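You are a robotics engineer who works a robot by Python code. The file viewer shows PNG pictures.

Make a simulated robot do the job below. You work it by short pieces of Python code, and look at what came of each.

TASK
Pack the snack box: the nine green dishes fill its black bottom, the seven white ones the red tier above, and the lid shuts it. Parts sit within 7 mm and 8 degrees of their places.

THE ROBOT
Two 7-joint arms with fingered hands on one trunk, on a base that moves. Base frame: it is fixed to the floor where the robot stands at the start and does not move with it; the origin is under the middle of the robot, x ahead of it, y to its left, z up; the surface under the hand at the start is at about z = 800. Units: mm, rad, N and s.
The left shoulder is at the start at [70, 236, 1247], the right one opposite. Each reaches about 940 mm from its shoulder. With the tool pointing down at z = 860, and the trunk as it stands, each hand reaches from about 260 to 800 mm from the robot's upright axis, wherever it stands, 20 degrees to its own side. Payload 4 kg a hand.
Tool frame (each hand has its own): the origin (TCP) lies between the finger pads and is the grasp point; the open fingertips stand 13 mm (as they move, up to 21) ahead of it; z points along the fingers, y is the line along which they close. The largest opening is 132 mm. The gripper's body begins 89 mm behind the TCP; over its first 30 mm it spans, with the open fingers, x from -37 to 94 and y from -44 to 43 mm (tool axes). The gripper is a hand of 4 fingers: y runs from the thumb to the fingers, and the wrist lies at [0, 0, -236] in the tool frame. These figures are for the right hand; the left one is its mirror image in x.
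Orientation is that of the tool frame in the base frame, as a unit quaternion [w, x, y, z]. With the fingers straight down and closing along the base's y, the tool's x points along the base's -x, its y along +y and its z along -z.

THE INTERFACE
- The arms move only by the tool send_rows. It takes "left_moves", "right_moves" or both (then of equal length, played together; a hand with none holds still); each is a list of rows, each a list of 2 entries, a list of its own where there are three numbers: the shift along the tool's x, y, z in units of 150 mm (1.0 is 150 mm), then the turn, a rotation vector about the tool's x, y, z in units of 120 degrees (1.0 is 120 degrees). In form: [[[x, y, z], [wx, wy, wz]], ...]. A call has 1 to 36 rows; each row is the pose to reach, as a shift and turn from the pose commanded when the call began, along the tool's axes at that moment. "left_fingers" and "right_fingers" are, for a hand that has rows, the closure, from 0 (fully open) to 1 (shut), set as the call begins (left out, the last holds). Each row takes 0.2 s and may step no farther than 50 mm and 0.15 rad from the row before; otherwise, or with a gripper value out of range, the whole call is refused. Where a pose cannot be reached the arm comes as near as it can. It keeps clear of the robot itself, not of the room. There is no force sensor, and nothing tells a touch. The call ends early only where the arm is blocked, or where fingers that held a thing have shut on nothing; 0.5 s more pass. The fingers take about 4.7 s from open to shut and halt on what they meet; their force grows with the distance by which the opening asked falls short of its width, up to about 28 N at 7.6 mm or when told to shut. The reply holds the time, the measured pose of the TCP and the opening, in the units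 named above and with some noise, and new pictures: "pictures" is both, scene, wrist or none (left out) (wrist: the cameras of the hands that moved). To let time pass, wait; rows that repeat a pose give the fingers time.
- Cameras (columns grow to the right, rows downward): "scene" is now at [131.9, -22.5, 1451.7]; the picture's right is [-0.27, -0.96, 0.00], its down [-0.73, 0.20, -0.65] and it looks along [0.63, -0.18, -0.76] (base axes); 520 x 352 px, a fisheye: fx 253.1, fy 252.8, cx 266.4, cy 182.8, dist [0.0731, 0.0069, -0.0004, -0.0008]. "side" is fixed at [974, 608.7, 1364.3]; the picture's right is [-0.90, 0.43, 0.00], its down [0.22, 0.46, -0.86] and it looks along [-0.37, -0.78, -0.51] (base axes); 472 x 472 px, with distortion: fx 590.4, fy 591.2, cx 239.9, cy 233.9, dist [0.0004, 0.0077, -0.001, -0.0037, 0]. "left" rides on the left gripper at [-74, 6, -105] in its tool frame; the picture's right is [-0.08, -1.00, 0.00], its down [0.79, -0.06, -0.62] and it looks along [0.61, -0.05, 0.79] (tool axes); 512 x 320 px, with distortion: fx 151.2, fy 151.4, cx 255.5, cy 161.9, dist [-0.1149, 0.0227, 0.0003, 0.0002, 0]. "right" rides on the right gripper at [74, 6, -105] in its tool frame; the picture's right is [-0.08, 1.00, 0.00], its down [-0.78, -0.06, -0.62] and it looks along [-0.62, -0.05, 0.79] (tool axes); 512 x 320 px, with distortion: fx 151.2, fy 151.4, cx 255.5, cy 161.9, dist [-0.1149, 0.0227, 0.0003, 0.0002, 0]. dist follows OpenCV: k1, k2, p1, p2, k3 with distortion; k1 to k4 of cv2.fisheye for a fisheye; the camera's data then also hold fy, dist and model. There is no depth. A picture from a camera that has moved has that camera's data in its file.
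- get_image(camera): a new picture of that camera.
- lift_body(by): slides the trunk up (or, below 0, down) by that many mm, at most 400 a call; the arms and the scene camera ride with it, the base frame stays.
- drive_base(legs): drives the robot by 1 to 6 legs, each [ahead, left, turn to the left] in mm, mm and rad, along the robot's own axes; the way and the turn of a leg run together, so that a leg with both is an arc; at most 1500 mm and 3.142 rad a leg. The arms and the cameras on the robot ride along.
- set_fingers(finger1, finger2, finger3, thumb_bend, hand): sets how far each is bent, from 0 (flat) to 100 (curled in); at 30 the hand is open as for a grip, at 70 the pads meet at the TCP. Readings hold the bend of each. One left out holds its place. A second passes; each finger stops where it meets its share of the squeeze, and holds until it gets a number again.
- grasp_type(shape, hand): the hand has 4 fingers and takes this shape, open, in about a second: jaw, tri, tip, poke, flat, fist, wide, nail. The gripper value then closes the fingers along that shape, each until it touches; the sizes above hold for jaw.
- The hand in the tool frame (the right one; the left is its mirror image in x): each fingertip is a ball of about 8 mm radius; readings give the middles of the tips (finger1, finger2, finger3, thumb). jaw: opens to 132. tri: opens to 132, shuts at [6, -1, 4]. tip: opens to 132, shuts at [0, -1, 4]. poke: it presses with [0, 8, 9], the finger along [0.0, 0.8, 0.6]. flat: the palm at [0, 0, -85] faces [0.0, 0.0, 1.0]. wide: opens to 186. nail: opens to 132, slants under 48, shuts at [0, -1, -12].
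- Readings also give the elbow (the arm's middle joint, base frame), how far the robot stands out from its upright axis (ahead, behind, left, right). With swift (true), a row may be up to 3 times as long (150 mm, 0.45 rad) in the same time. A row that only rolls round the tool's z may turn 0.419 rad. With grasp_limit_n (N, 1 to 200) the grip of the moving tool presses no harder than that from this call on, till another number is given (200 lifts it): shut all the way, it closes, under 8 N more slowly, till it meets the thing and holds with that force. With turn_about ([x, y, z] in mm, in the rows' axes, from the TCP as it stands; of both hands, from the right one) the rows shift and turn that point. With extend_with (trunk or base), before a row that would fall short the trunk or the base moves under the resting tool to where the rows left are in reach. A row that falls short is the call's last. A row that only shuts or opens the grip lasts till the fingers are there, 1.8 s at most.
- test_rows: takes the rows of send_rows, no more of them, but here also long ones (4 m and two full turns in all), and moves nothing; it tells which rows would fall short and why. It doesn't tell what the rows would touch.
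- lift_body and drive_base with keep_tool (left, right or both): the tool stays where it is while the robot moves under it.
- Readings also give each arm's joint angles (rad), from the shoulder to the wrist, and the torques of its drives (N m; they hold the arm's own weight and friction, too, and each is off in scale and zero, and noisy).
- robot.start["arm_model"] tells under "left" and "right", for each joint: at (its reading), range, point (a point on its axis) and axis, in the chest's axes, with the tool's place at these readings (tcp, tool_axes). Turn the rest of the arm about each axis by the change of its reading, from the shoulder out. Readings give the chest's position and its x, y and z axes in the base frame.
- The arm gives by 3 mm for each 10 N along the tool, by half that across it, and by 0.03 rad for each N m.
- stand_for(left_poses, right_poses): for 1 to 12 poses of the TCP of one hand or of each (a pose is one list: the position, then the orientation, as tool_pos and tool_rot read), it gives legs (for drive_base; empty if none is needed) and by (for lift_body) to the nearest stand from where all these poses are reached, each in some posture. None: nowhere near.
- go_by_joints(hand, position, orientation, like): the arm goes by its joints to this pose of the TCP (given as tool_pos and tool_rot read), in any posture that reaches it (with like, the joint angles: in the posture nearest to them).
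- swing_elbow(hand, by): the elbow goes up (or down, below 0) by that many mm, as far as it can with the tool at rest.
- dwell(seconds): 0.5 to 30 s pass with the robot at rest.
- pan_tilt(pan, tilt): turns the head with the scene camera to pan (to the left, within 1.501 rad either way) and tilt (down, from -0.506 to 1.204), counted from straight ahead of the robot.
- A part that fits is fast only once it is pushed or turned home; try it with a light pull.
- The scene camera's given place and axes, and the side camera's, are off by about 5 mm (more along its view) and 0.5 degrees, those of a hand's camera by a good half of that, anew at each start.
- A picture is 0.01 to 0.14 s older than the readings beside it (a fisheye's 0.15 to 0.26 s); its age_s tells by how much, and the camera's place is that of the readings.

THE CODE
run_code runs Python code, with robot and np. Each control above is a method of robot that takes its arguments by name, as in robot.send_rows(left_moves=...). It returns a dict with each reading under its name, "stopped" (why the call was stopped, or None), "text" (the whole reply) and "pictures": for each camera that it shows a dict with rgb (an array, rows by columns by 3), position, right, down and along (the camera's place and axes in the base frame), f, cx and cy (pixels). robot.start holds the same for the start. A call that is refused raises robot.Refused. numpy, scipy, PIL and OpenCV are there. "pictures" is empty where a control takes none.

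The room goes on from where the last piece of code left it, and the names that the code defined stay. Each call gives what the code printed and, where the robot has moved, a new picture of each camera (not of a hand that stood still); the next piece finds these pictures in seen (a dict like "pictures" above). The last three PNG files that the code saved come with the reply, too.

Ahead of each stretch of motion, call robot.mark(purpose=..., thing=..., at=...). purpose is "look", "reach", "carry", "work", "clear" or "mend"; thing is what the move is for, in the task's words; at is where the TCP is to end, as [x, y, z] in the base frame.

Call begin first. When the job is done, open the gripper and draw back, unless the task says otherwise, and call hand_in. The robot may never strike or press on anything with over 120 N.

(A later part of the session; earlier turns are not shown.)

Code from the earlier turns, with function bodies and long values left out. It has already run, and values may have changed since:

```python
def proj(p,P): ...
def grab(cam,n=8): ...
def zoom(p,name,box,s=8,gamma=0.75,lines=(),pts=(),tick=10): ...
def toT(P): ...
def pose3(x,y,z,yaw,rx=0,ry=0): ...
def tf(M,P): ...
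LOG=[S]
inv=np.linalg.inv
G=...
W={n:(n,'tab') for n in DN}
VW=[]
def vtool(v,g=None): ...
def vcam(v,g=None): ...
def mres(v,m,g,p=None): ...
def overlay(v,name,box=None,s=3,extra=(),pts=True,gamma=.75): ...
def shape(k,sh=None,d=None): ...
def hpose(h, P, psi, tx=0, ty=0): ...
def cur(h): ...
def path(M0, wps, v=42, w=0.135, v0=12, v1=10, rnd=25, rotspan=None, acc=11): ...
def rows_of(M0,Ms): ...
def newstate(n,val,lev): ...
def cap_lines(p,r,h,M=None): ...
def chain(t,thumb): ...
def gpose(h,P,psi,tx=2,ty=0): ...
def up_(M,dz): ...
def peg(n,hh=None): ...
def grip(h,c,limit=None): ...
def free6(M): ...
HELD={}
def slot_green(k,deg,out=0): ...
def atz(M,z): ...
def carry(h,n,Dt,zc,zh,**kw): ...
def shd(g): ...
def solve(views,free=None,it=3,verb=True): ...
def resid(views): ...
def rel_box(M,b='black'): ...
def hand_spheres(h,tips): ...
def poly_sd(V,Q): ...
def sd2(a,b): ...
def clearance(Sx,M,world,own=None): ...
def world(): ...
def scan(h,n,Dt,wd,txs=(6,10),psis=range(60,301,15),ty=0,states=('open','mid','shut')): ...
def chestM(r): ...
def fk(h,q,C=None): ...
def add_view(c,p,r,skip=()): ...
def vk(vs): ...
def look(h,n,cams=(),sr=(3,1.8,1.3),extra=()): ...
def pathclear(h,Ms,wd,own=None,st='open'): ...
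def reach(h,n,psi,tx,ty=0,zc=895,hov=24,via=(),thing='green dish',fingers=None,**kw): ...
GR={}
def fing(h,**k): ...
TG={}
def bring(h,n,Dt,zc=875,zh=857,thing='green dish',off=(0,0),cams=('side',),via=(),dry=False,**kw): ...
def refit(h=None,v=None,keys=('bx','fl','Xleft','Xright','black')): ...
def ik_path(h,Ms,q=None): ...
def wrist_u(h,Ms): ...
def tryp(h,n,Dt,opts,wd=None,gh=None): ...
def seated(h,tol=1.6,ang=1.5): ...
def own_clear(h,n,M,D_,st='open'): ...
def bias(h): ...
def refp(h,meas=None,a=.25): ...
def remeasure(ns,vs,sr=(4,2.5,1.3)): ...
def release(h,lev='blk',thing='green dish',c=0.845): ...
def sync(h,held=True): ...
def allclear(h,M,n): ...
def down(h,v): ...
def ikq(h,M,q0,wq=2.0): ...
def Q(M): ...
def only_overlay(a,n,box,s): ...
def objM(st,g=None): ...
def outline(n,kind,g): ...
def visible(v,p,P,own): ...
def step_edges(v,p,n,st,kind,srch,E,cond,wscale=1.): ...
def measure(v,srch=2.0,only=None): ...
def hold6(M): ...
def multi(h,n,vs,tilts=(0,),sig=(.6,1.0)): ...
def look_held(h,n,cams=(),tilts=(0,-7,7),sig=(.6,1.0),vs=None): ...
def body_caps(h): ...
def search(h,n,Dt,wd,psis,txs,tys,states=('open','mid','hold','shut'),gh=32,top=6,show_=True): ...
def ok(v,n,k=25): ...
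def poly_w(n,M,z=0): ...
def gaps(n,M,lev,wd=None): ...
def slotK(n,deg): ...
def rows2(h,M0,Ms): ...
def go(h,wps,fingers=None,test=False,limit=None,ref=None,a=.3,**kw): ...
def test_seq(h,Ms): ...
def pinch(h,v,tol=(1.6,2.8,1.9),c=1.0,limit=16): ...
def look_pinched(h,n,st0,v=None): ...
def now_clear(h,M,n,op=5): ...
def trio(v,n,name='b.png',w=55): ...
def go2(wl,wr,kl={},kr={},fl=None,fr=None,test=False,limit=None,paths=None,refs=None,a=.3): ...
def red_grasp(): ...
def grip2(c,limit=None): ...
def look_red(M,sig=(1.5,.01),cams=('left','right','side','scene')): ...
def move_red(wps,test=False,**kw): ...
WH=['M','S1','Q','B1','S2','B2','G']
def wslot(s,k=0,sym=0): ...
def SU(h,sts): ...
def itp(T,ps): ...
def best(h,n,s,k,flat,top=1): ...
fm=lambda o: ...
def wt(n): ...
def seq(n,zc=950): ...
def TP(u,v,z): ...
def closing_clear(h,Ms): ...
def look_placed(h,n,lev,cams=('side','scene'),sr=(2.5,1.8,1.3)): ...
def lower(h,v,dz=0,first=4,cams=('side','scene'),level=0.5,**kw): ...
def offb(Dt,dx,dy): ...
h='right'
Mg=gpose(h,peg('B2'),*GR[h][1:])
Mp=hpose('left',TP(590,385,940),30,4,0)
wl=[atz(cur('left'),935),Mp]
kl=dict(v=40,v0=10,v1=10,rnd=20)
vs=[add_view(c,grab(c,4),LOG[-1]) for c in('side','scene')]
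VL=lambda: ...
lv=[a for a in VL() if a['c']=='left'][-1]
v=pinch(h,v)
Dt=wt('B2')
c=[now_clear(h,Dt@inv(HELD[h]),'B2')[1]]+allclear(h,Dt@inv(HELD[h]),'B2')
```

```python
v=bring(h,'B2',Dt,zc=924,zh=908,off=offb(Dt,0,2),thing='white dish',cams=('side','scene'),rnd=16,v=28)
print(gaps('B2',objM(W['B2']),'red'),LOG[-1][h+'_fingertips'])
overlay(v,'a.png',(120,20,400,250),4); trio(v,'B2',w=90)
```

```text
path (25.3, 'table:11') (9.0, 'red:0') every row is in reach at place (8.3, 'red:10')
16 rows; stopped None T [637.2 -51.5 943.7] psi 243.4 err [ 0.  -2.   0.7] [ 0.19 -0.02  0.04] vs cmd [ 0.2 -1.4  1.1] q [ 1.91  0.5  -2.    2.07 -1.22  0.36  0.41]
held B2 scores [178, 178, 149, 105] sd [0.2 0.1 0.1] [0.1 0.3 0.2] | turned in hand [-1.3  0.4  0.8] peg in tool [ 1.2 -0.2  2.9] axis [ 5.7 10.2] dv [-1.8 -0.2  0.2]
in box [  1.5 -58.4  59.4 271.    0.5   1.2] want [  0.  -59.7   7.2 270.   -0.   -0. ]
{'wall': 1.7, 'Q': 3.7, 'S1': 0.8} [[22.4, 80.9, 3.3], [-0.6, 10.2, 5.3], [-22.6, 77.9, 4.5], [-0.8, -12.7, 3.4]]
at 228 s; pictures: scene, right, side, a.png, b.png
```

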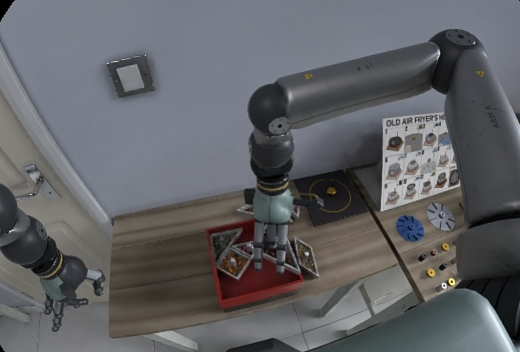

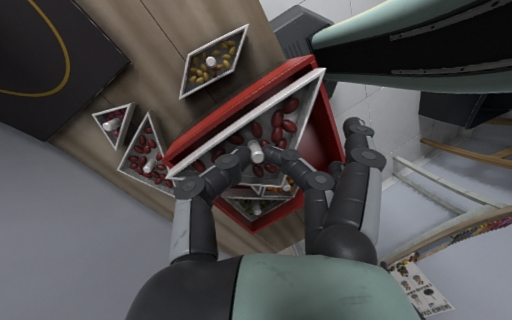

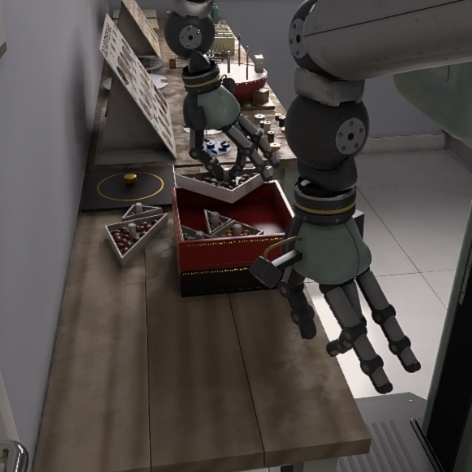

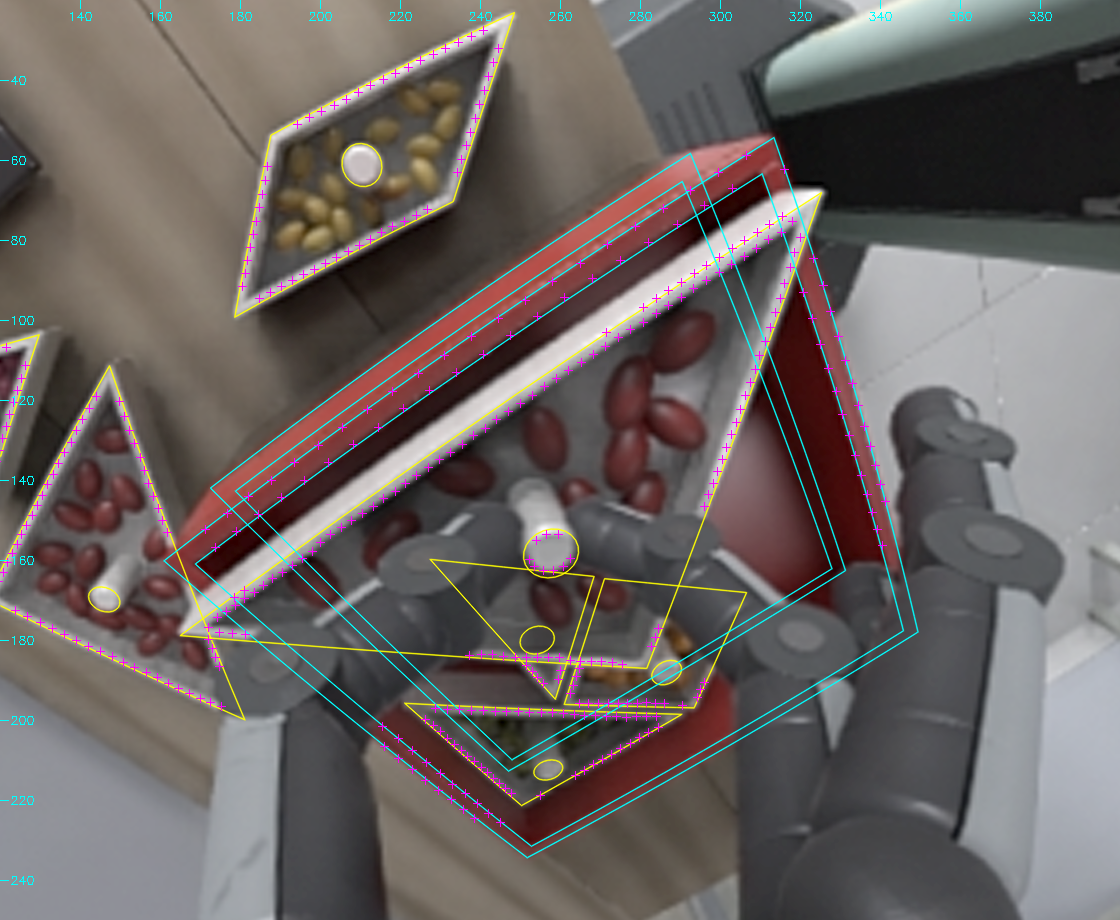

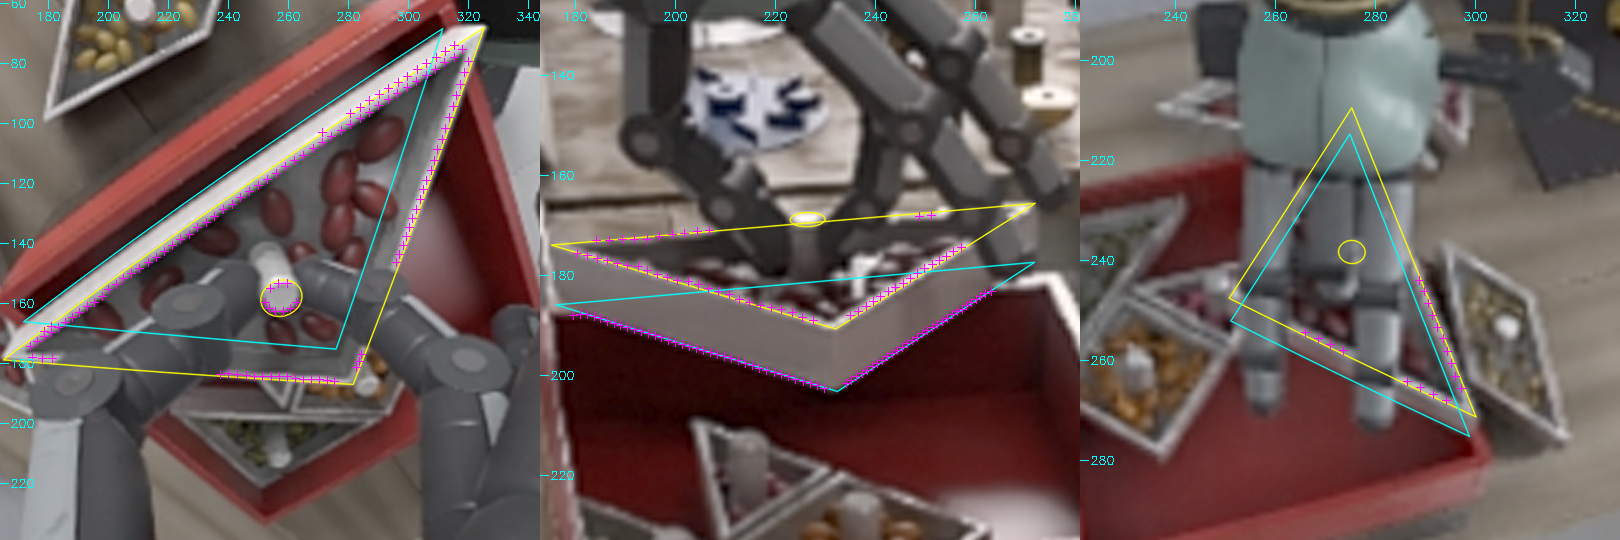

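```python
def shifted(Dt,dx,dy): return Dt@pose3(*offb(Dt,dx,dy),0,0)
TG[h]=('B2',shifted(Dt,-.3,1.5))
v=lower(h,v,dz=35,first=3,level=.8,a=.5); overlay(v,'a.png',(120,20,400,250),4)
```

```text
4 rows; stopped None T [635.1 -49.3 926.6] psi 242.5 err [-0.6  0.4  0.6] [ 0.3   0.04 -0.03] vs cmd [0.3 0.4 1.1] q [ 1.89  0.5  -2.02  2.08 -1.19  0.31  0.44]
held B2 scores [205] sd [0.2 0.1 0.1] [0.1 0.2 0.2] | turned in hand [ 0.   0.3 -0.1] peg in tool [ 1.  -0.2  3.2] axis [ 5.9 10.1] dv [-0.6  0.2  0.9]
in box [ -1.1 -57.   41.6 269.9   0.5   0.3] want [ -0.3 -58.2   7.2 270.   -0.   -0. ] {'wall': 3.1, 'Q': 2.5, 'S1': 1.9} [[22.4, 80.9, 3.3], [-0.6, 10.2, 5.3], [-22.6, 77.9, 4.5], [-0.8, -12.7, 3.4]]
at 230 s; pictures: scene, right, side, b.png, a.png
```

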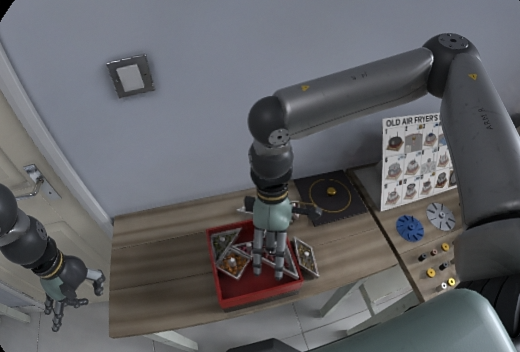

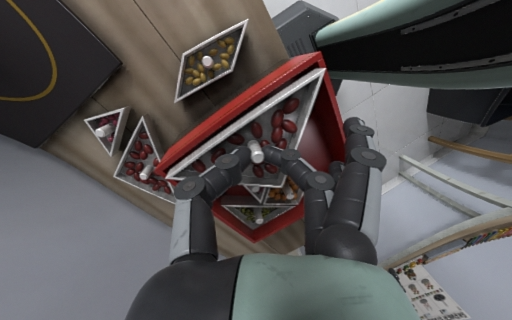

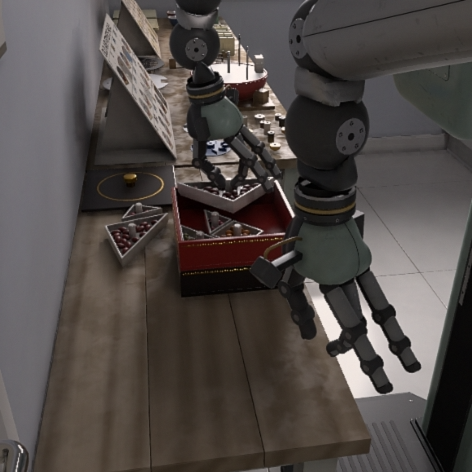

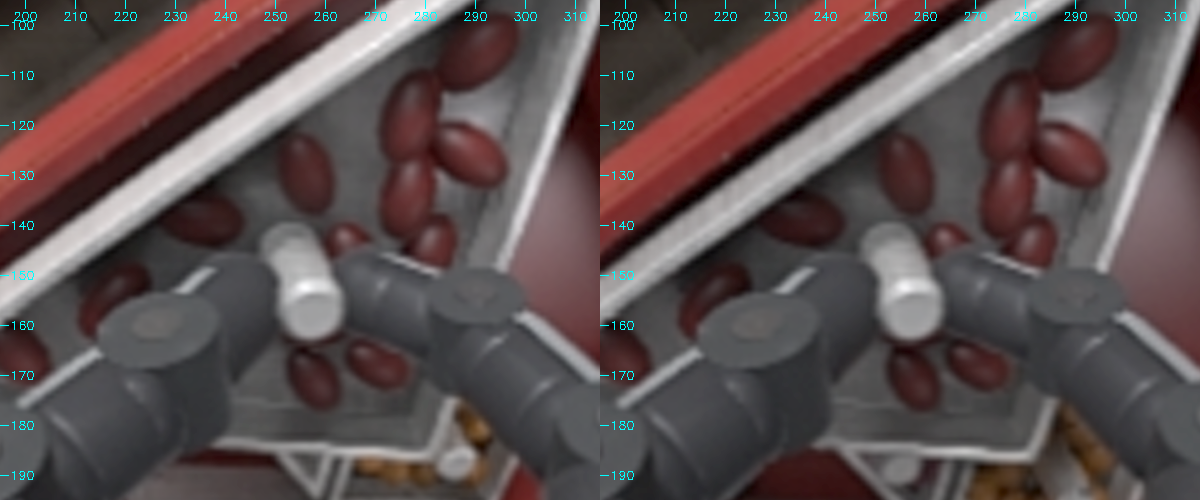

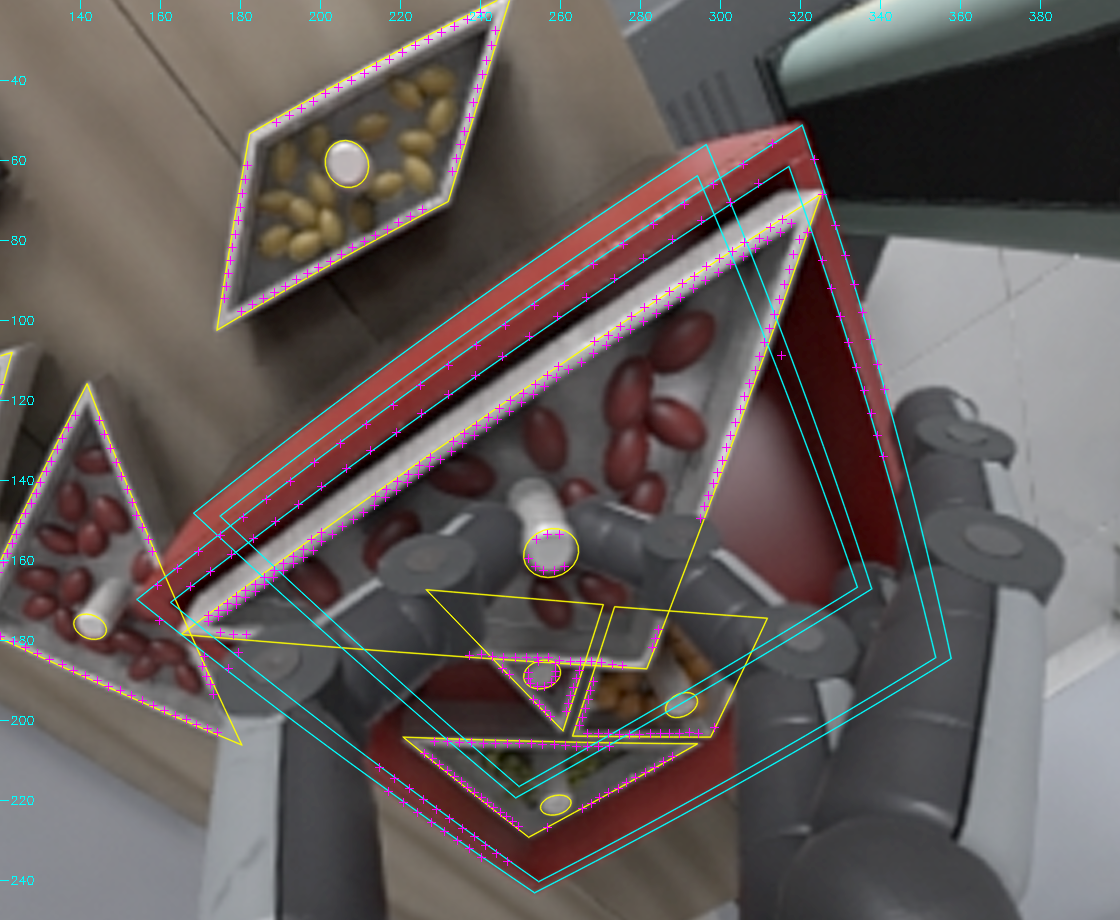

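```python
TG[h]=('B2',shifted(Dt,-.2,-.3))
v=lower(h,v,dz=.3,first=4,level=.8,a=.5); print(now_clear(h,vtool(v),'B2')); overlay(v,'a.png',(120,20,400,250),4); seated(h,1.3,.8)
```

```text
7 rows; stopped None T [634.7 -53.5 892.7] psi 242.5 err [-1.7 -1.7  1.1] [-0.13  0.07 -0.11] vs cmd [-1.3 -1.1  1.4] q [ 1.82  0.48 -2.06  2.05 -1.17  0.23  0.43]
held B2 scores [93] sd [0.1 0.1 0.1] [0.2 0.2 0.2] | turned in hand [-0.2  0.4  0.1] peg in tool [ 1.5 -0.3  3.3] axis [6.2 9.8] dv [-1.2  0.2  0.1]
in box [ -1.1 -61.4   8.4 270.    0.1   0.1] want [ -0.2 -60.    7.2 270.   -0.   -0. ] {'wall': 0.3, 'Q': 6.8, 'S1': 4.9} [[22.4, 80.9, 3.3], [-0.6, 10.2, 5.3], [-22.6, 77.9, 4.5], [-0.8, -12.7, 3.4]]
((3.3, 'red:2'), (3.3, 'red:2'))
off [ 1.4 -0.9  1.2] [-0.  -0.1  0.1]
Traceback (most recent call last):
  File "code132", line 2, in <module>
    v=lower(h,v,dz=.3,first=4,level=.8,a=.5); print(now_clear(h,vtool(v),'B2')); overlay(v,'a.png',(120,20,400,250),4); seated(h,1.3,.8)
                                                                                                                        ~~~~~~^^^^^^^^^^
  File "code41", line 6, in seated
    assert np.hypot(d[0],d[1])<tol and abs(np.degrees(d[3]))<ang and d[2]<1.7 and np.abs(np.degrees(d[4:])).max()<3
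           ^^^^^^^^^^^^^^^^^^^^^^^^^^^^^^^^^^^^^^^^^^^^^^^^^^^^^^^^^^^^^^^^^^^^^^^^^^^^^^^^^^^^^^^^^^^^^^^^^^^^^^^^
AssertionError
at 232 s; pictures: scene, right, side, b.png, a.png
```

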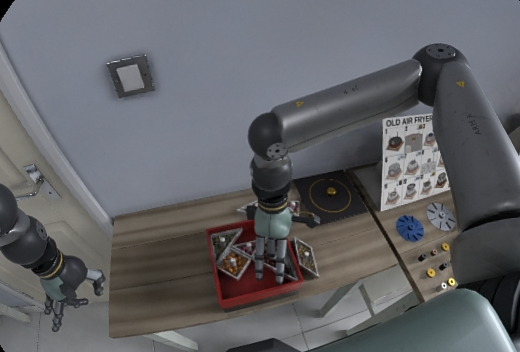

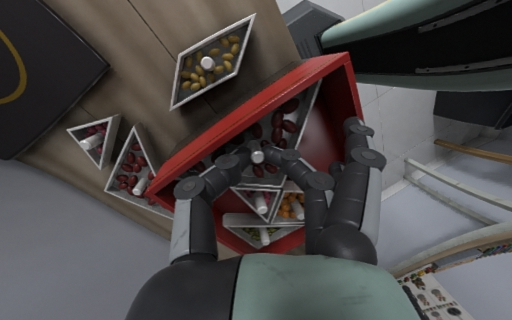

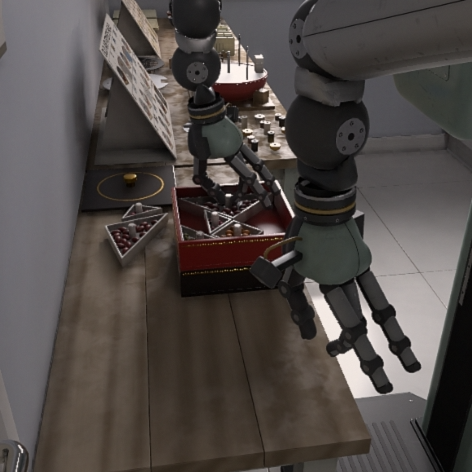

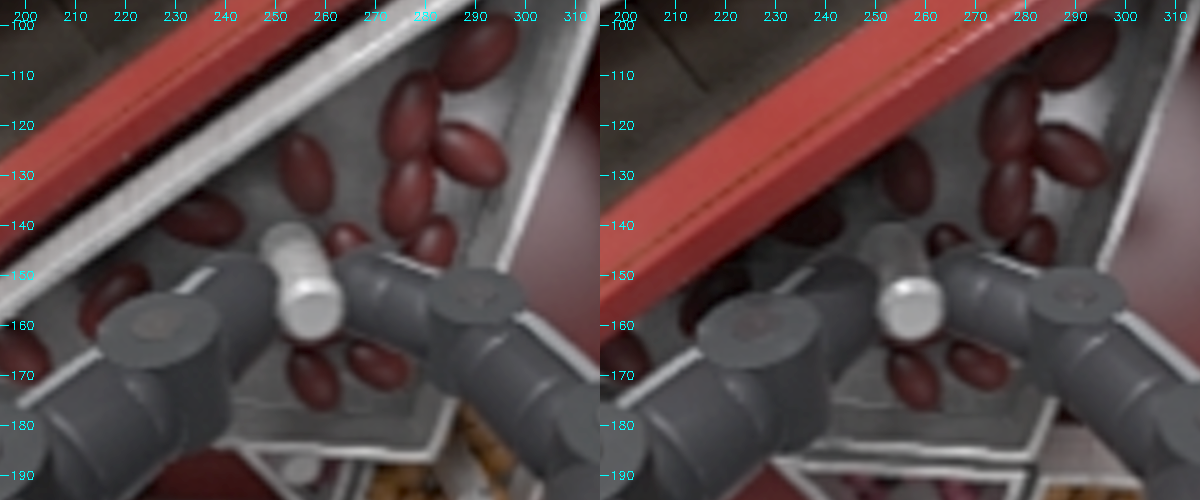

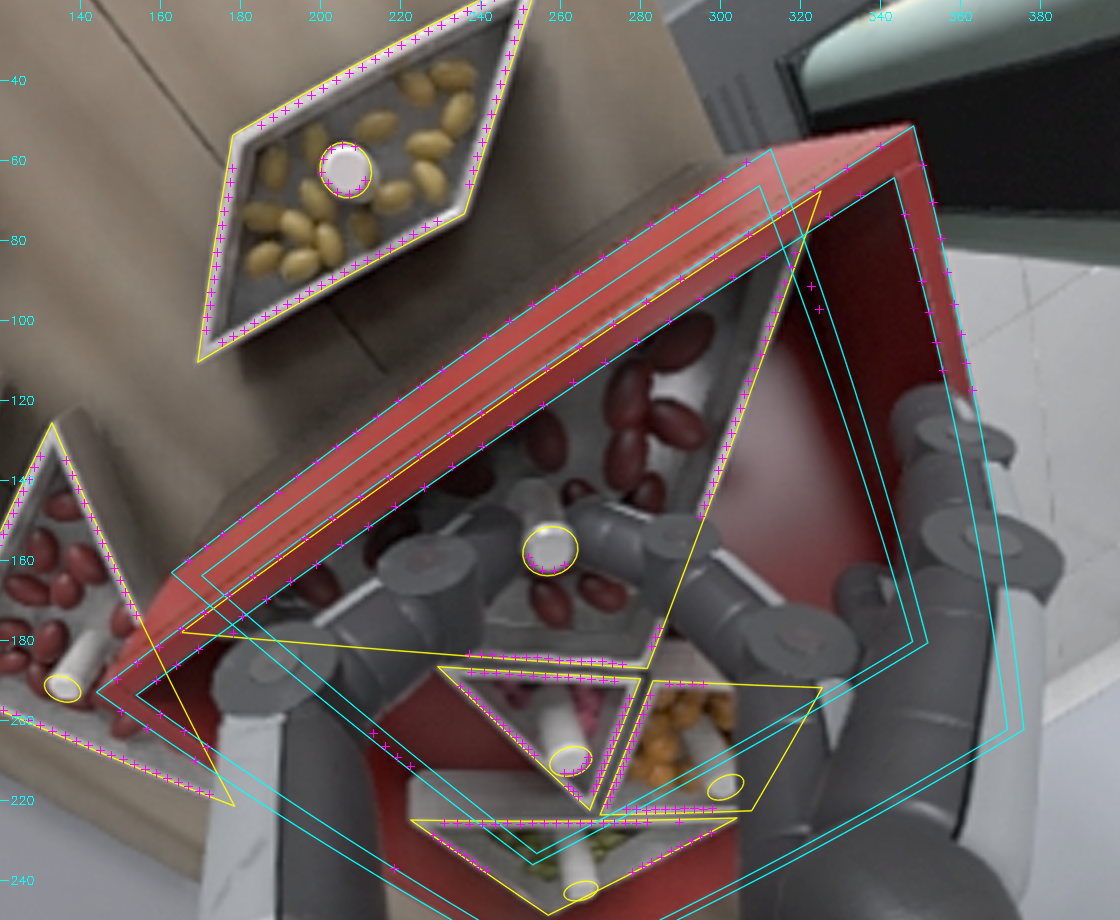

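```python
v=release(h,lev='red',thing='white dish',c=.845)
GH=31.3
o=search('right','G',wt('G'),world(),range(250,295,3),(6,8,10,12),(-3,0,3,6),states=('open','hold','shut'),gh=GH,top=8)
print(gaps('G',wt('G'),'red'),gaps('B1',wt('B1'),'red'))
```

```text
grip None 233.3 19.6 [[22.5, 100.3, -9.6], [0.2, 17.9, 6.0], [-22.3, 101.1, -10.2], [0.4, -21.0, 4.4]] [634.2 -53.3 893. ]
placed B2 [ -1.  -61.3   7.2 269.7  -0.   -0. ] [0.159 0.147 0.003] pts [52, 49, 8] {'wall': -0.1, 'Q': 6.6, 'S1': 4.6}
right G rot -82
   (7.5, 274, 192, 12, 6, (19.1, 'table:11'), (7.5, 'M:8'), 6.8)
   (6.4, 274, 192, 12, 3, (19.1, 'table:11'), (6.4, 'M:8'), 6.8)
   (6.1, 271, 189, 12, 6, (19.1, 'table:11'), (6.1, 'red:8'), 7.7)
   (6.0, 277, 195, 12, 6, (19.1, 'table:11'), (6.0, 'M:8'), 5.9)
   (5.5, 271, 189, 12, 3, (19.1, 'table:11'), (5.5, 'red:8'), 7.7)
   (5.4, 274, 192, 12, 0, (18.8, 'red:6'), (5.4, 'M:8'), 6.7)
   (5.1, 274, 192, 10, 6, (19.8, 'table:11'), (5.1, 'M:8'), 7.0)
   (5.1, 271, 189, 12, 0, (16.9, 'red:6'), (5.1, 'red:8'), 7.6)
{'wall': 2.0, 'M': 3.5, 'Q': 6.4, 'S1': 2.6, 'B2': 5.2} {'wall': 2.0, 'Q': 2.9, 'S1': 4.8, 'B2': 3.1}
at 233 s; pictures: scene, right, side
```

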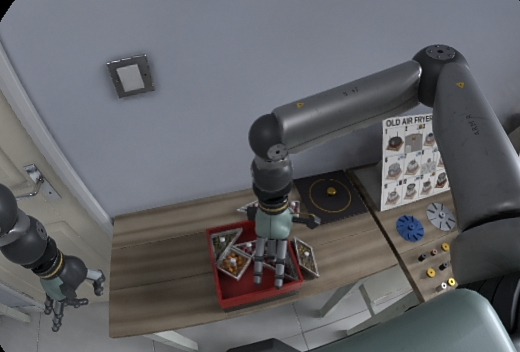

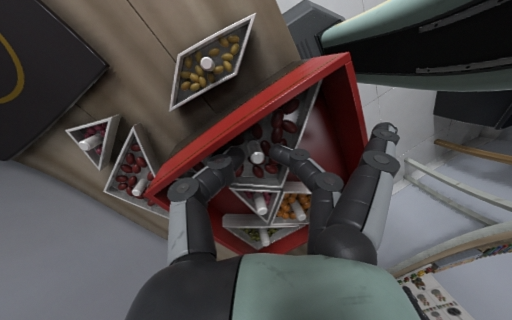

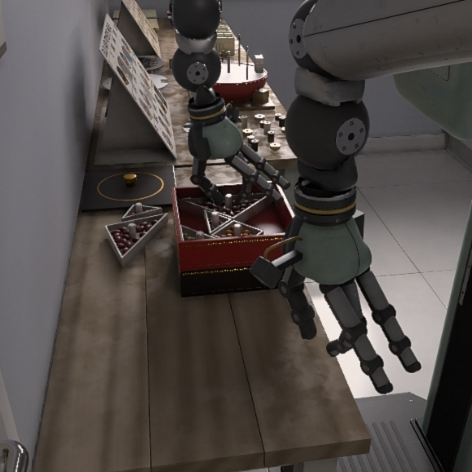

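```python
v=reach(h,'G',274,11,5,zc=930,hov=22,thing='white dish',rnd=18); ok(v,'G')
v=down(h,v); ok(v,'G'); v=pinch(h,v)
Dt=wt('G'); c=[now_clear(h,Dt@inv(HELD[h]),'G')[1]]+allclear(h,Dt@inv(HELD[h]),'G'); print(c)
bring(h,'G',Dt,zc=922,zh=906,off=offb(Dt,-1,0),dry=True,rnd=16,v=28)
overlay(v,'a.png',(120,40,400,260),4)
```

```text
path (4.0, 'B2:11') every row is in reach
11 rows; stopped None T [ 628.9 -138.3  856. ] psi 274.0 err [ 0.9  0.1 -1.3] [ 0.05 -0.06  0.  ] vs cmd [ 0.4 -0.2 -0.5] q [ 1.84  0.76 -2.22  2.11 -1.06  0.14 -0.36]
look G pts 79 moved [-0.2  0.5] -0.4 peg in tool [ 0.9 -3.2 25.2] dv [ 0.85   0.531 -0.527 -0.003  0.003  0.002]
clear [(19.4, 'table:11'), (21.0, 'table:11'), (21.0, 'table:11')] own rim (np.float64(6.8), 11)
4 rows; stopped None T [ 628.3 -137.4  835.1] psi 274.1 err [0.8 0.6 0.1] [-0.1  -0.03  0.09] vs cmd [0.8 0.2 0.3] q [ 1.73  0.76 -2.17  2.07 -1.08  0.09 -0.39]
look G pts 86 moved [-0.5  0.2] 0.1 peg in tool [0.9 0.9 4.8] dv [-0.038  0.514 -0.686 -0.003  0.     0.002]
Traceback (most recent call last):
  File "code134", line 2, in <module>
    v=down(h,v); ok(v,'G'); v=pinch(h,v)
                 ~~^^^^^^^
  File "code69", line 4, in ok
    assert len(r_)>=k and np.median(np.abs(r_))<1.1 and np.abs(G[kk]-PR[kk][0])[:2].max()<1.5,(len(r_),np.median(np.abs(r_)))
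           ^^^^^^^^^^^^^^^^^^^^^^^^^^^^^^^^^^^^^^^^^^^^^^^^^^^^^^^^^^^^^^^^^^^^^^^^^^^^^^^^^^
AssertionError: (86, np.float64(1.1929048372943893))
at 237 s; pictures: scene, right, side
```

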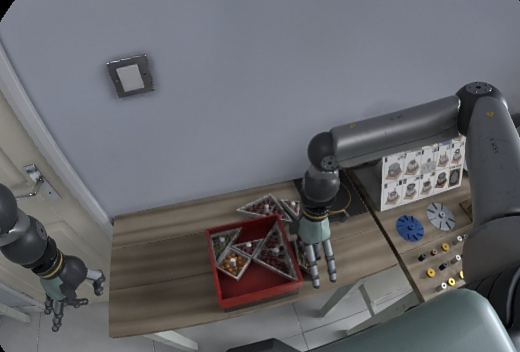

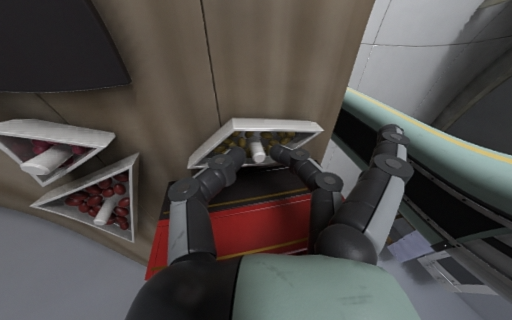

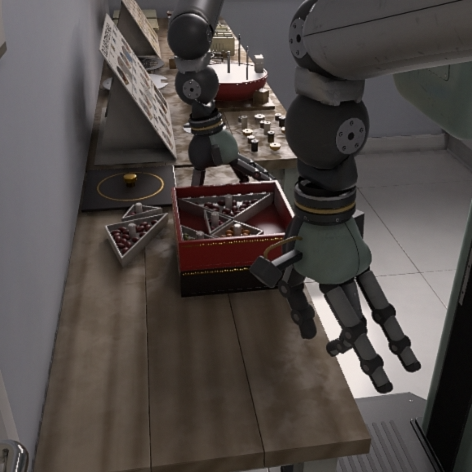

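```python
overlay(v,'a.png',(170,100,340,190),7)
for m in v['ms']:
    if m['n']=='G': r_=mres(v,m,G)/m['w']; print(m['kind'],len(r_),r_.round(1))
```

```text
rim 38 [ 1.   1.  -1.3  0.7  1.   0.7  0.1  0.9  1.5  0.8 -0.   0.3  0.3  0.3  0.3  0.3 -1.7 -1.7 -2.  -2.  -2.  -1.4 -1.1 -0.9 -1.1 -1.4 -0.9 -0.6 -0.6 -2.6 -0.2 -1.9 -0.5 -0.7 -0.7 -1.  -1.3 -1.3]
top 8 [ 0.4  2.7  0.1  0.8  1.  -1.   0.6  0.2]
bot 40 [2.  2.3 2.3 2.  2.  2.  2.  2.  2.3 2.3 2.6 2.3 2.6 2.8 2.6 2.6 2.  2.3 2.3 2.3 2.6 2.9 2.6 2.9 3.  2.7 2.7 2.7 2.7 2.7 3.  2.7 3.  2.7 2.7 2.7 3.  3.  3.  2.8]
at 237 s; pictures: a.png
```

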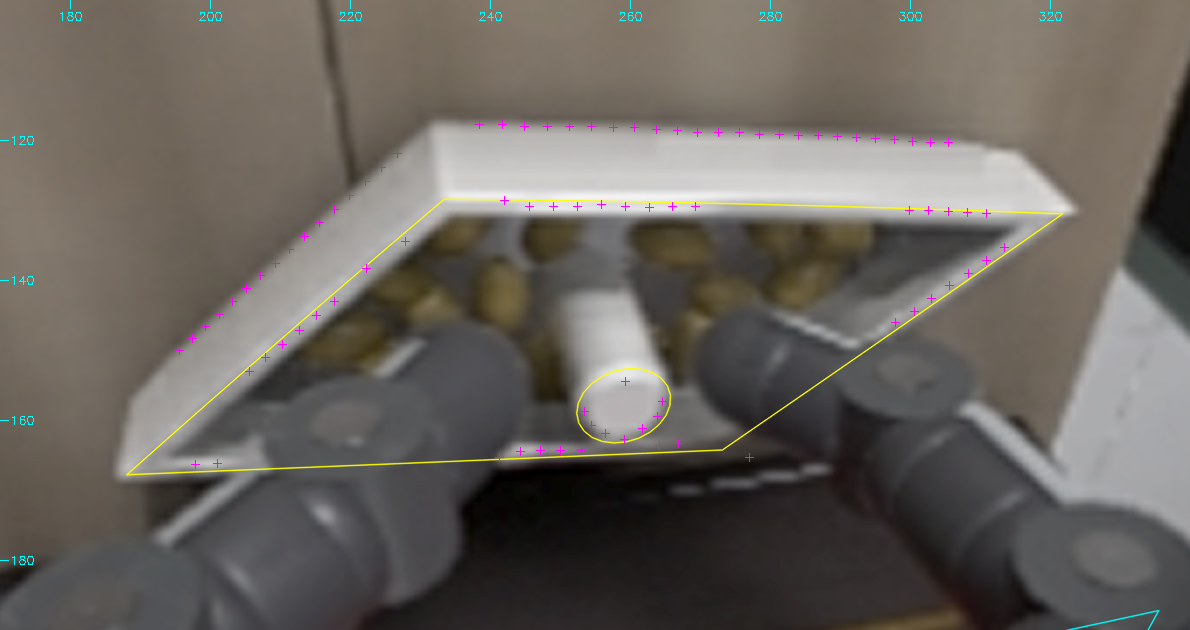

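```python
v=pinch(h,v)
Dt=wt('G'); c=[now_clear(h,Dt@inv(HELD[h]),'G')[1]]+allclear(h,Dt@inv(HELD[h]),'G'); print(c); assert min(c)[0]>2.5
HP=HELD[h].copy(); vp=v
v=bring(h,'G',Dt,zc=922,zh=907,off=offb(Dt,-1,0),thing='white dish',cams=('side','scene'),rnd=16,v=28)
print(gaps('G',objM(W['G']),'red'),LOG[-1][h+'_fingertips'],'by pinch fit',rel_box(vtool(v)@HP))
overlay(v,'a.png',(120,20,400,250),4); trio(v,'G',w=75)
```

```text
grip None 238.7 7.5 [[22.2, 90.8, -3.8], [-0.3, 11.5, 4.8], [-23.3, 90.2, -2.2], [-0.5, -13.3, 3.5]] [ 628.  -136.8  834.4]
pinched G slid [0.6 0.8] -2.3 peg in tool [-0.3  0.2  4.2] fit 58 0.56 [38, 34, 18]
[(6.8, 'red:10'), (7.2, 'red:10'), (8.5, 'red:10'), (4.4, 'M:8')]
path (22.0, 'red:6') (7.6, 'red:0') every row is in reach at place (7.2, 'red:10')
18 rows; stopped None T [700.9 -17.3 942.8] psi 194.7 err [-0.5 -1.5  0.4] [0.15 0.26 0.15] vs cmd [-0.2 -1.2  0.5] q [ 1.82  0.63 -1.89  2.09 -1.11  0.08  1.21]
held G scores [102, 110, 91, 105] sd [0.1 0.2 0.2] [0.2 0.3 0.4] | turned in hand [-1.  -2.4  1.3] peg in tool [1.2 0.4 2.3] axis [-3.2  9. ] dv [-0.5  1.1  0.7]
in box [ 65.5 -21.9  58.8  91.5   2.5  -0.9] want [ 67.5 -22.5   7.2  90.    0.    0. ]
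{'wall': 2.4, 'M': 4.6, 'Q': 3.8, 'S1': 0.3, 'B2': 3.2} [[23.4, 78.2, 2.7], [-0.3, 11.5, 4.8], [-23.0, 81.8, 1.5], [-0.5, -13.3, 3.5]] by pinch fit [ 66.5 -22.7  56.9  90.2   0.1   0.1]
at 243 s; pictures: scene, right, side, a.png, b.png
```

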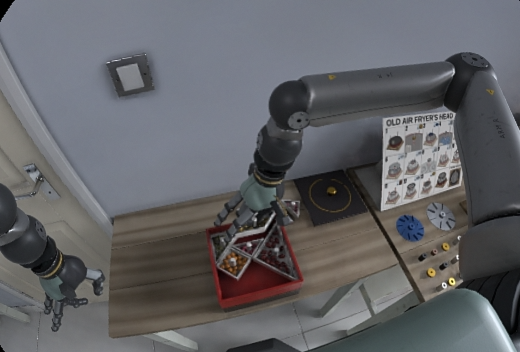

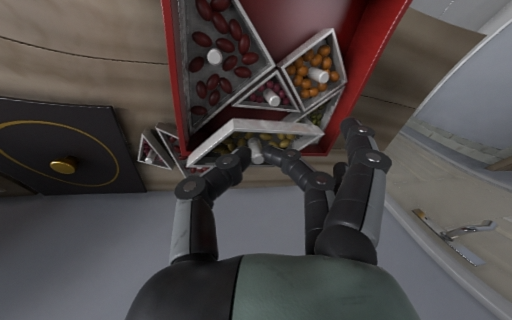

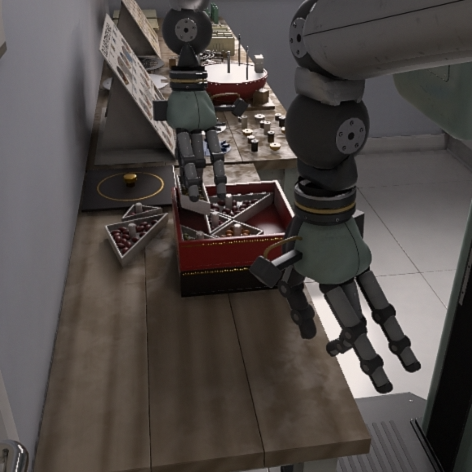

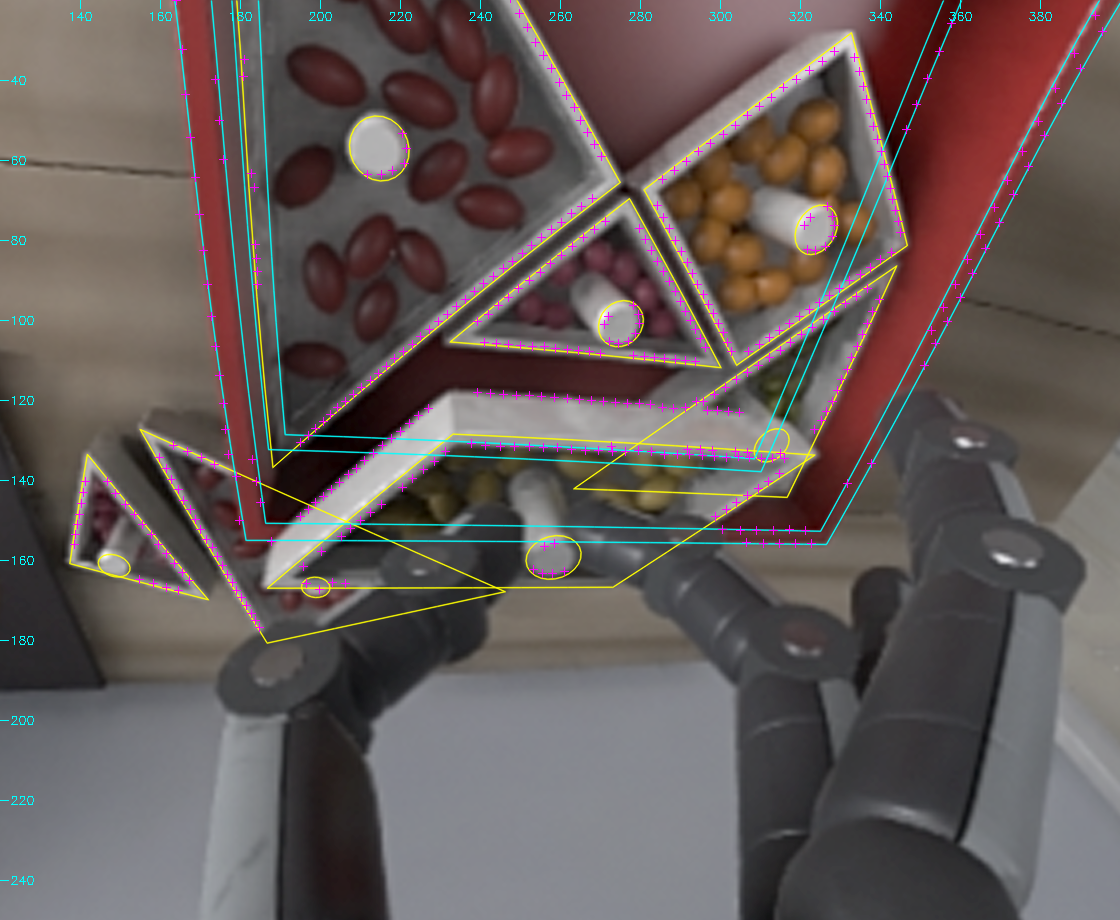

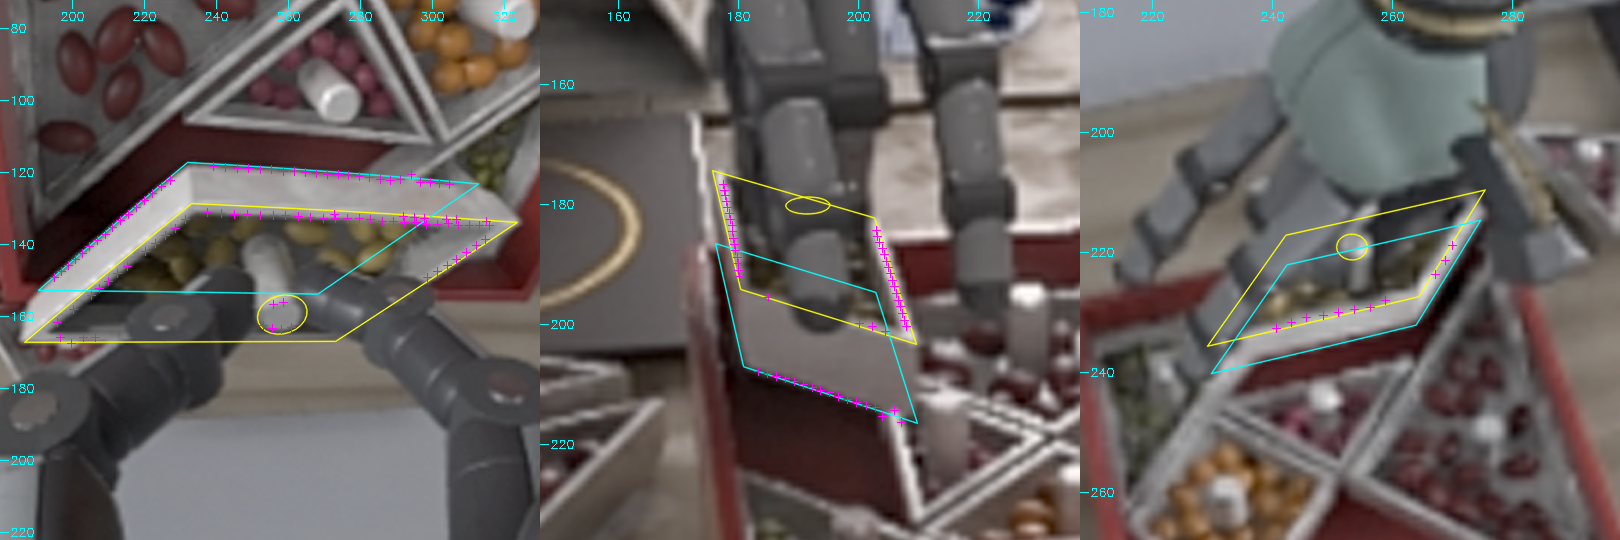

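```python
import collections
st_=collections.defaultdict(list)
for a in VL():
    if a['i']<160 or a['c'] not in('left','right'): continue
    p=vcam(a)
    for m in a['ms']:
        if m['n'] in WH and m['st'][1] in('tab','red') and m['kind'] in('bot','rim'):
            r_=mres(a,m,G,p)/m['w']; st_[a['c'],m['n'][0],m['kind']].append(np.median(r_))
for k_ in sorted(st_): print(k_,len(st_[k_]),np.median(st_[k_]).round(2),np.std(st_[k_]).round(2))
```

```text
('left', 'B', 'rim') 24 0.01 0.14
('left', 'M', 'rim') 15 0.03 0.29
('left', 'Q', 'bot') 4 1.17 0.2
('left', 'Q', 'rim') 20 -0.28 0.37
('left', 'S', 'bot') 10 2.06 0.44
('left', 'S', 'rim') 25 -0.03 0.22
('right', 'B', 'bot') 2 2.92 0.32
('right', 'B', 'rim') 21 -0.05 0.67
('right', 'G', 'bot') 7 2.48 0.54
('right', 'G', 'rim') 12 -0.02 0.29
('right', 'M', 'rim') 5 0.03 0.3
('right', 'Q', 'rim') 5 0.46 0.26
('right', 'S', 'bot') 5 2.4 0.44
('right', 'S', 'rim') 18 -0.13 0.29
at 243 s; pictures: none, as the robot has not moved
```

```python
if '_measure_old' not in globals(): _measure_old=measure
def measure(v,srch=2.0,only=None):
    _measure_old(v,srch,only)
    if v['c'] in('left','right'):
        for m in v['ms']:
            if m['n'] in WH and not m.get('fixed'):
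                if m['kind']=='bot': m['u']=m['u']+m['nn']*(.85 if v['c']=='right' else .6); m['w']=m['w']*.7
                if m['kind']=='rin': m['w']=m['w']*.4
                m['fixed']=1
vs=VL()[-3:]
for m in v['ms']:
    if m['n']=='G': 
        p=vcam(v); c_=proj(p,tf(objM(m['st']),[0,0,outline('G',m['kind'],G)[1]])); print(m['kind'],len(m['u']),'nn outward?',np.sign(((m['u']-c_)*m['nn']).sum(1)).mean())
remeasure(['M','S1','Q','B2'],vs[:1],sr=(2,1.3))
for a in vs[1:]: a['W'].update({n:W[n] for n in['M','S1','Q','B2']})
HELD[h]=HP.copy(); v=look_held(h,'G',vs=vs,tilts=()); print(rel_box(objM(W['G'])),gaps('G',objM(W['G']),'red'),gaps('G',Dt,'red'))
for a in vs:
    for m in a['ms']:
        if m['n']=='G': r_=mres(a,m,G)/m['w']; print(a['c'],m['kind'],len(r_),r_.round(1))
from PIL import Image
zoom(vp['p'],'b.png',(180,105,330,180),5); A_=np.array(Image.open('b.png')); zoom(v['p'],'b.png',(180,105,330,180),5); Image.fromarray(np.vstack([A_,np.array(Image.open('b.png'))])).save('b.png')
```

```text
rim 18 nn outward? 1.0
top 6 nn outward? 1.0
bot 39 nn outward? 1.0
rin 37 nn outward? 1.0
  M [ 61.9  59.7 225. ] moved [0.4 0.1] [0.33 0.43 0.01]
  S1 [30.4 -0.7  0.3] moved [ 0.3 -0.4] [0.16 0.19 0.01]
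  Q [ -0.4  45.6 135.3] moved [0.2 0.1] [0.19 0.18 0.01]
  B2 [ -0.9 -61.1 270. ] moved [0.2 0.1] [0.16 0.17 0.  ]
held G scores [88] sd [0.1 0.2 0.2] [0.2 0.3 0.6] | turned in hand [ 0.5 -2.6  0.4] peg in tool [ 1.8 -0.5  2.3] axis [-4.6  8.4] dv [-0.8  1.1  0.8]
[ 64.6 -22.7  58.5  90.6   2.6   0.7] {'wall': 3.3, 'M': 6.2, 'Q': 4.1, 'S1': -0.4, 'B2': 2.2} {'wall': 2.0, 'M': 4.0, 'Q': 6.3, 'S1': 2.2, 'B2': 4.8}
right rim 28 [-3.4 -2.8 -0.5 -1.  -0.7 -0.7 -0.3  0.3  0.9 -1.1  0.8 -0.3  0.9 -1.9 -1.9 -1.  -1.5 -0.9 -1.2 -0.3 -0.9  0.  -0.2  0.1 -0.2  0.4  0.2  0.5]
right top 7 [ 0.3 -0.7  1.   0.8  0.4 -1.6 -3.2]
right bot 9 [ 0.6  0.3  0.1  0.1  0.7 -3.9  1.   0.5  0.8]
right rin 30 [-3.  -2.4 -1.8 -1.5 -1.8 -0.  -0.6 -0.9 -0.5  0.1  0.4 -0.7 -0.1  0.5  1.   1.4  1.7  1.4  1.4  1.8  2.1  2.4  3.   2.7  2.5 -1.2  0.4  0.4  0.7  0.5]
side rim 36 [ 0.3  0.3  0.3  0.3  0.3  0.3  0.3  0.6  0.3  0.3  0.   0.   0.   0.  -0.6 -0.6 -0.3 -0.1  0.4  0.4 -1.1 -0.8 -0.8 -0.8 -0.5 -0.5 -0.5 -0.5 -0.5 -0.2 -0.3 -0.3  0.   0.3  0.3  0.3]
side bot 17 [ 0.2  0.2  0.2  0.4  0.4  0.7  0.6  0.3  0.3  0.3 -0.1 -0.1 -0.1  0.1 -2.2  1.5  0.3]
scene rim 10 [-0.9  0.9  1.5  0.4  0.7  0.2 -0.4  1.6 -1.  -1. ]
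at 243 s; pictures: b.png
```

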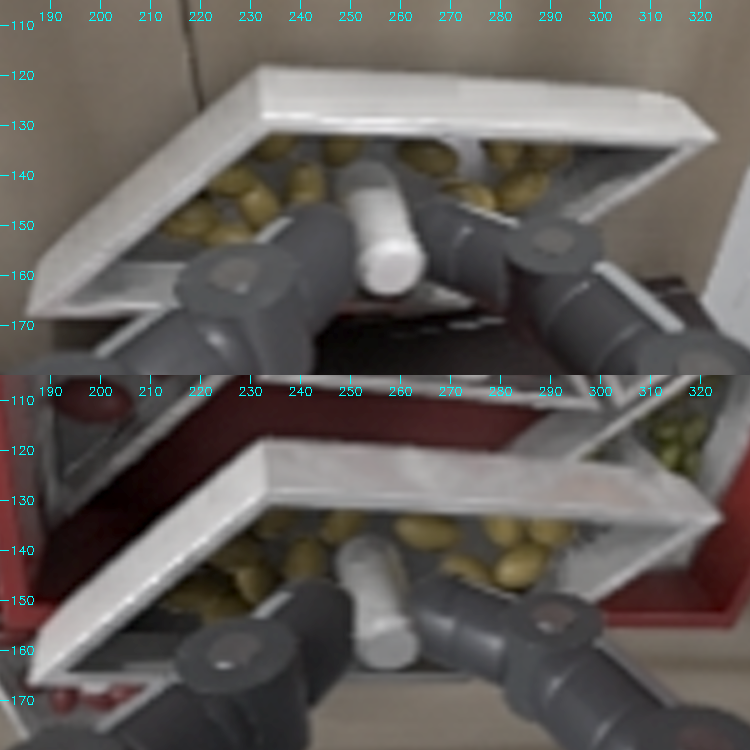

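```python
if '_outline2' not in globals(): _outline2=outline
def outline(n,kind,g):
    if kind=='bot' and n in WH: return shape(n[0],shd(g),.7),0
    return _outline2(n,kind,g)
def measure(v,srch=2.0,only=None):
    _measure_old(v,srch,only)
    for m in v['ms']:
        if m['n'] in WH and not m.get('fixed'):
            if m['kind']=='rin' or v['c'] in('side','scene'): m['w']=m['w']*.5
            m['fixed']=1
kp=vp['W']['G'][0]
for s_ in(2,1.3): measure(vp,s_); solve([vp],free=[kp]+vk([vp]),verb=False)
HP=inv(vtool(vp))@objM(vp['W']['G']); print(tf(HP,[0,0,GH]).round(1),rel_box(vtool(v)@HP))
HELD[h]=HP.copy(); v=look_held(h,'G',vs=vs,tilts=(),sig=(.35,1.)); print(rel_box(objM(W['G'])),gaps('G',objM(W['G']),'red'),gaps('G',Dt,'red'))
for a in vs:
    for m in a['ms']:
        if m['n']=='G': r_=mres(a,m,G)/m['w']; print(a['c'],m['kind'],len(r_),r_.round(1))
```

```text
[0.1 0.5 3.9] [ 66.3 -22.5  57.3  90.7   0.1   0.2]
held G scores [69] sd [0.2 0.2 0.2] [0.3 0.3 0.4] | turned in hand [-0.2 -2.2  0.8] peg in tool [0.9 0.5 3. ] axis [-4.1  9. ] dv [-0.8  1.1  0.8]
[ 65.6 -21.6  58.2  91.4   2.3   0.1] {'wall': 2.3, 'M': 4.8, 'Q': 3.6, 'S1': 0.0, 'B2': 3.5} {'wall': 2.0, 'M': 4.0, 'Q': 6.3, 'S1': 2.2, 'B2': 4.8}
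right rim 18 [-3.6  0.1 -0.2 -0.3 -0.5 -0.5 -0.5 -0.5  0.   0.3 -2.  -1.7 -1.5 -1.8 -1.2 -0.9 -0.1 -0.9]
right top 6 [ 2.7  2.4 -0.9  0.6  1.2  0.4]
right bot 39 [ 1.5  1.2  0.6  1.2  1.5 -1.4  1.5  1.8  1.8  0.3  0.6  0.9  1.2  0.9  0.9  0.9  0.6  0.9  0.3  0.6  0.6  0.9  1.1  0.9 -0.  -0.3 -0.3 -0.3 -0.3 -0.3 -0.6 -0.6 -0.3 -0.6 -0.3 -0.3 -0.3 -0.3 -0.3]
right rin 37 [-2.  -1.2 -0.6 -0.6 -0.9  0.3  0.3 -0.3 -0.3  0.2  0.5 -0.6 -0.6 -0.1  0.2  0.8  0.8  0.5  0.2  0.2  0.5  0.8  1.   0.7  0.2 -0.4  0.2 -0.4 -0.4 -0.1 -0.1 -0.4 -0.1 -0.1 -0.1 -0.4 -0.4]
side rim 36 [ 2.8  2.8  2.5  2.3  2.3  2.3  2.3  2.3  2.   1.7  1.4  1.4  1.1  0.8  0.5  0.5  1.4  2.   2.6  2.3 -1.4 -1.4 -1.4 -1.4 -1.4 -1.4 -1.7 -1.7 -1.7 -1.4 -1.7 -1.4 -1.4 -1.4 -1.4 -1.4]
side bot 16 [ 1.4  1.1  1.4  1.7  1.7  1.7  1.7  1.7  1.7  1.4  1.4  1.4  1.4  1.4 -0.   2.5]
scene rim 11 [-0.4  0.7  1.6  0.8  0.5  0.2 -0.9  0.5 -2.4 -2.7 -2.1]
at 243 s; pictures: none, as the robot has not moved
```

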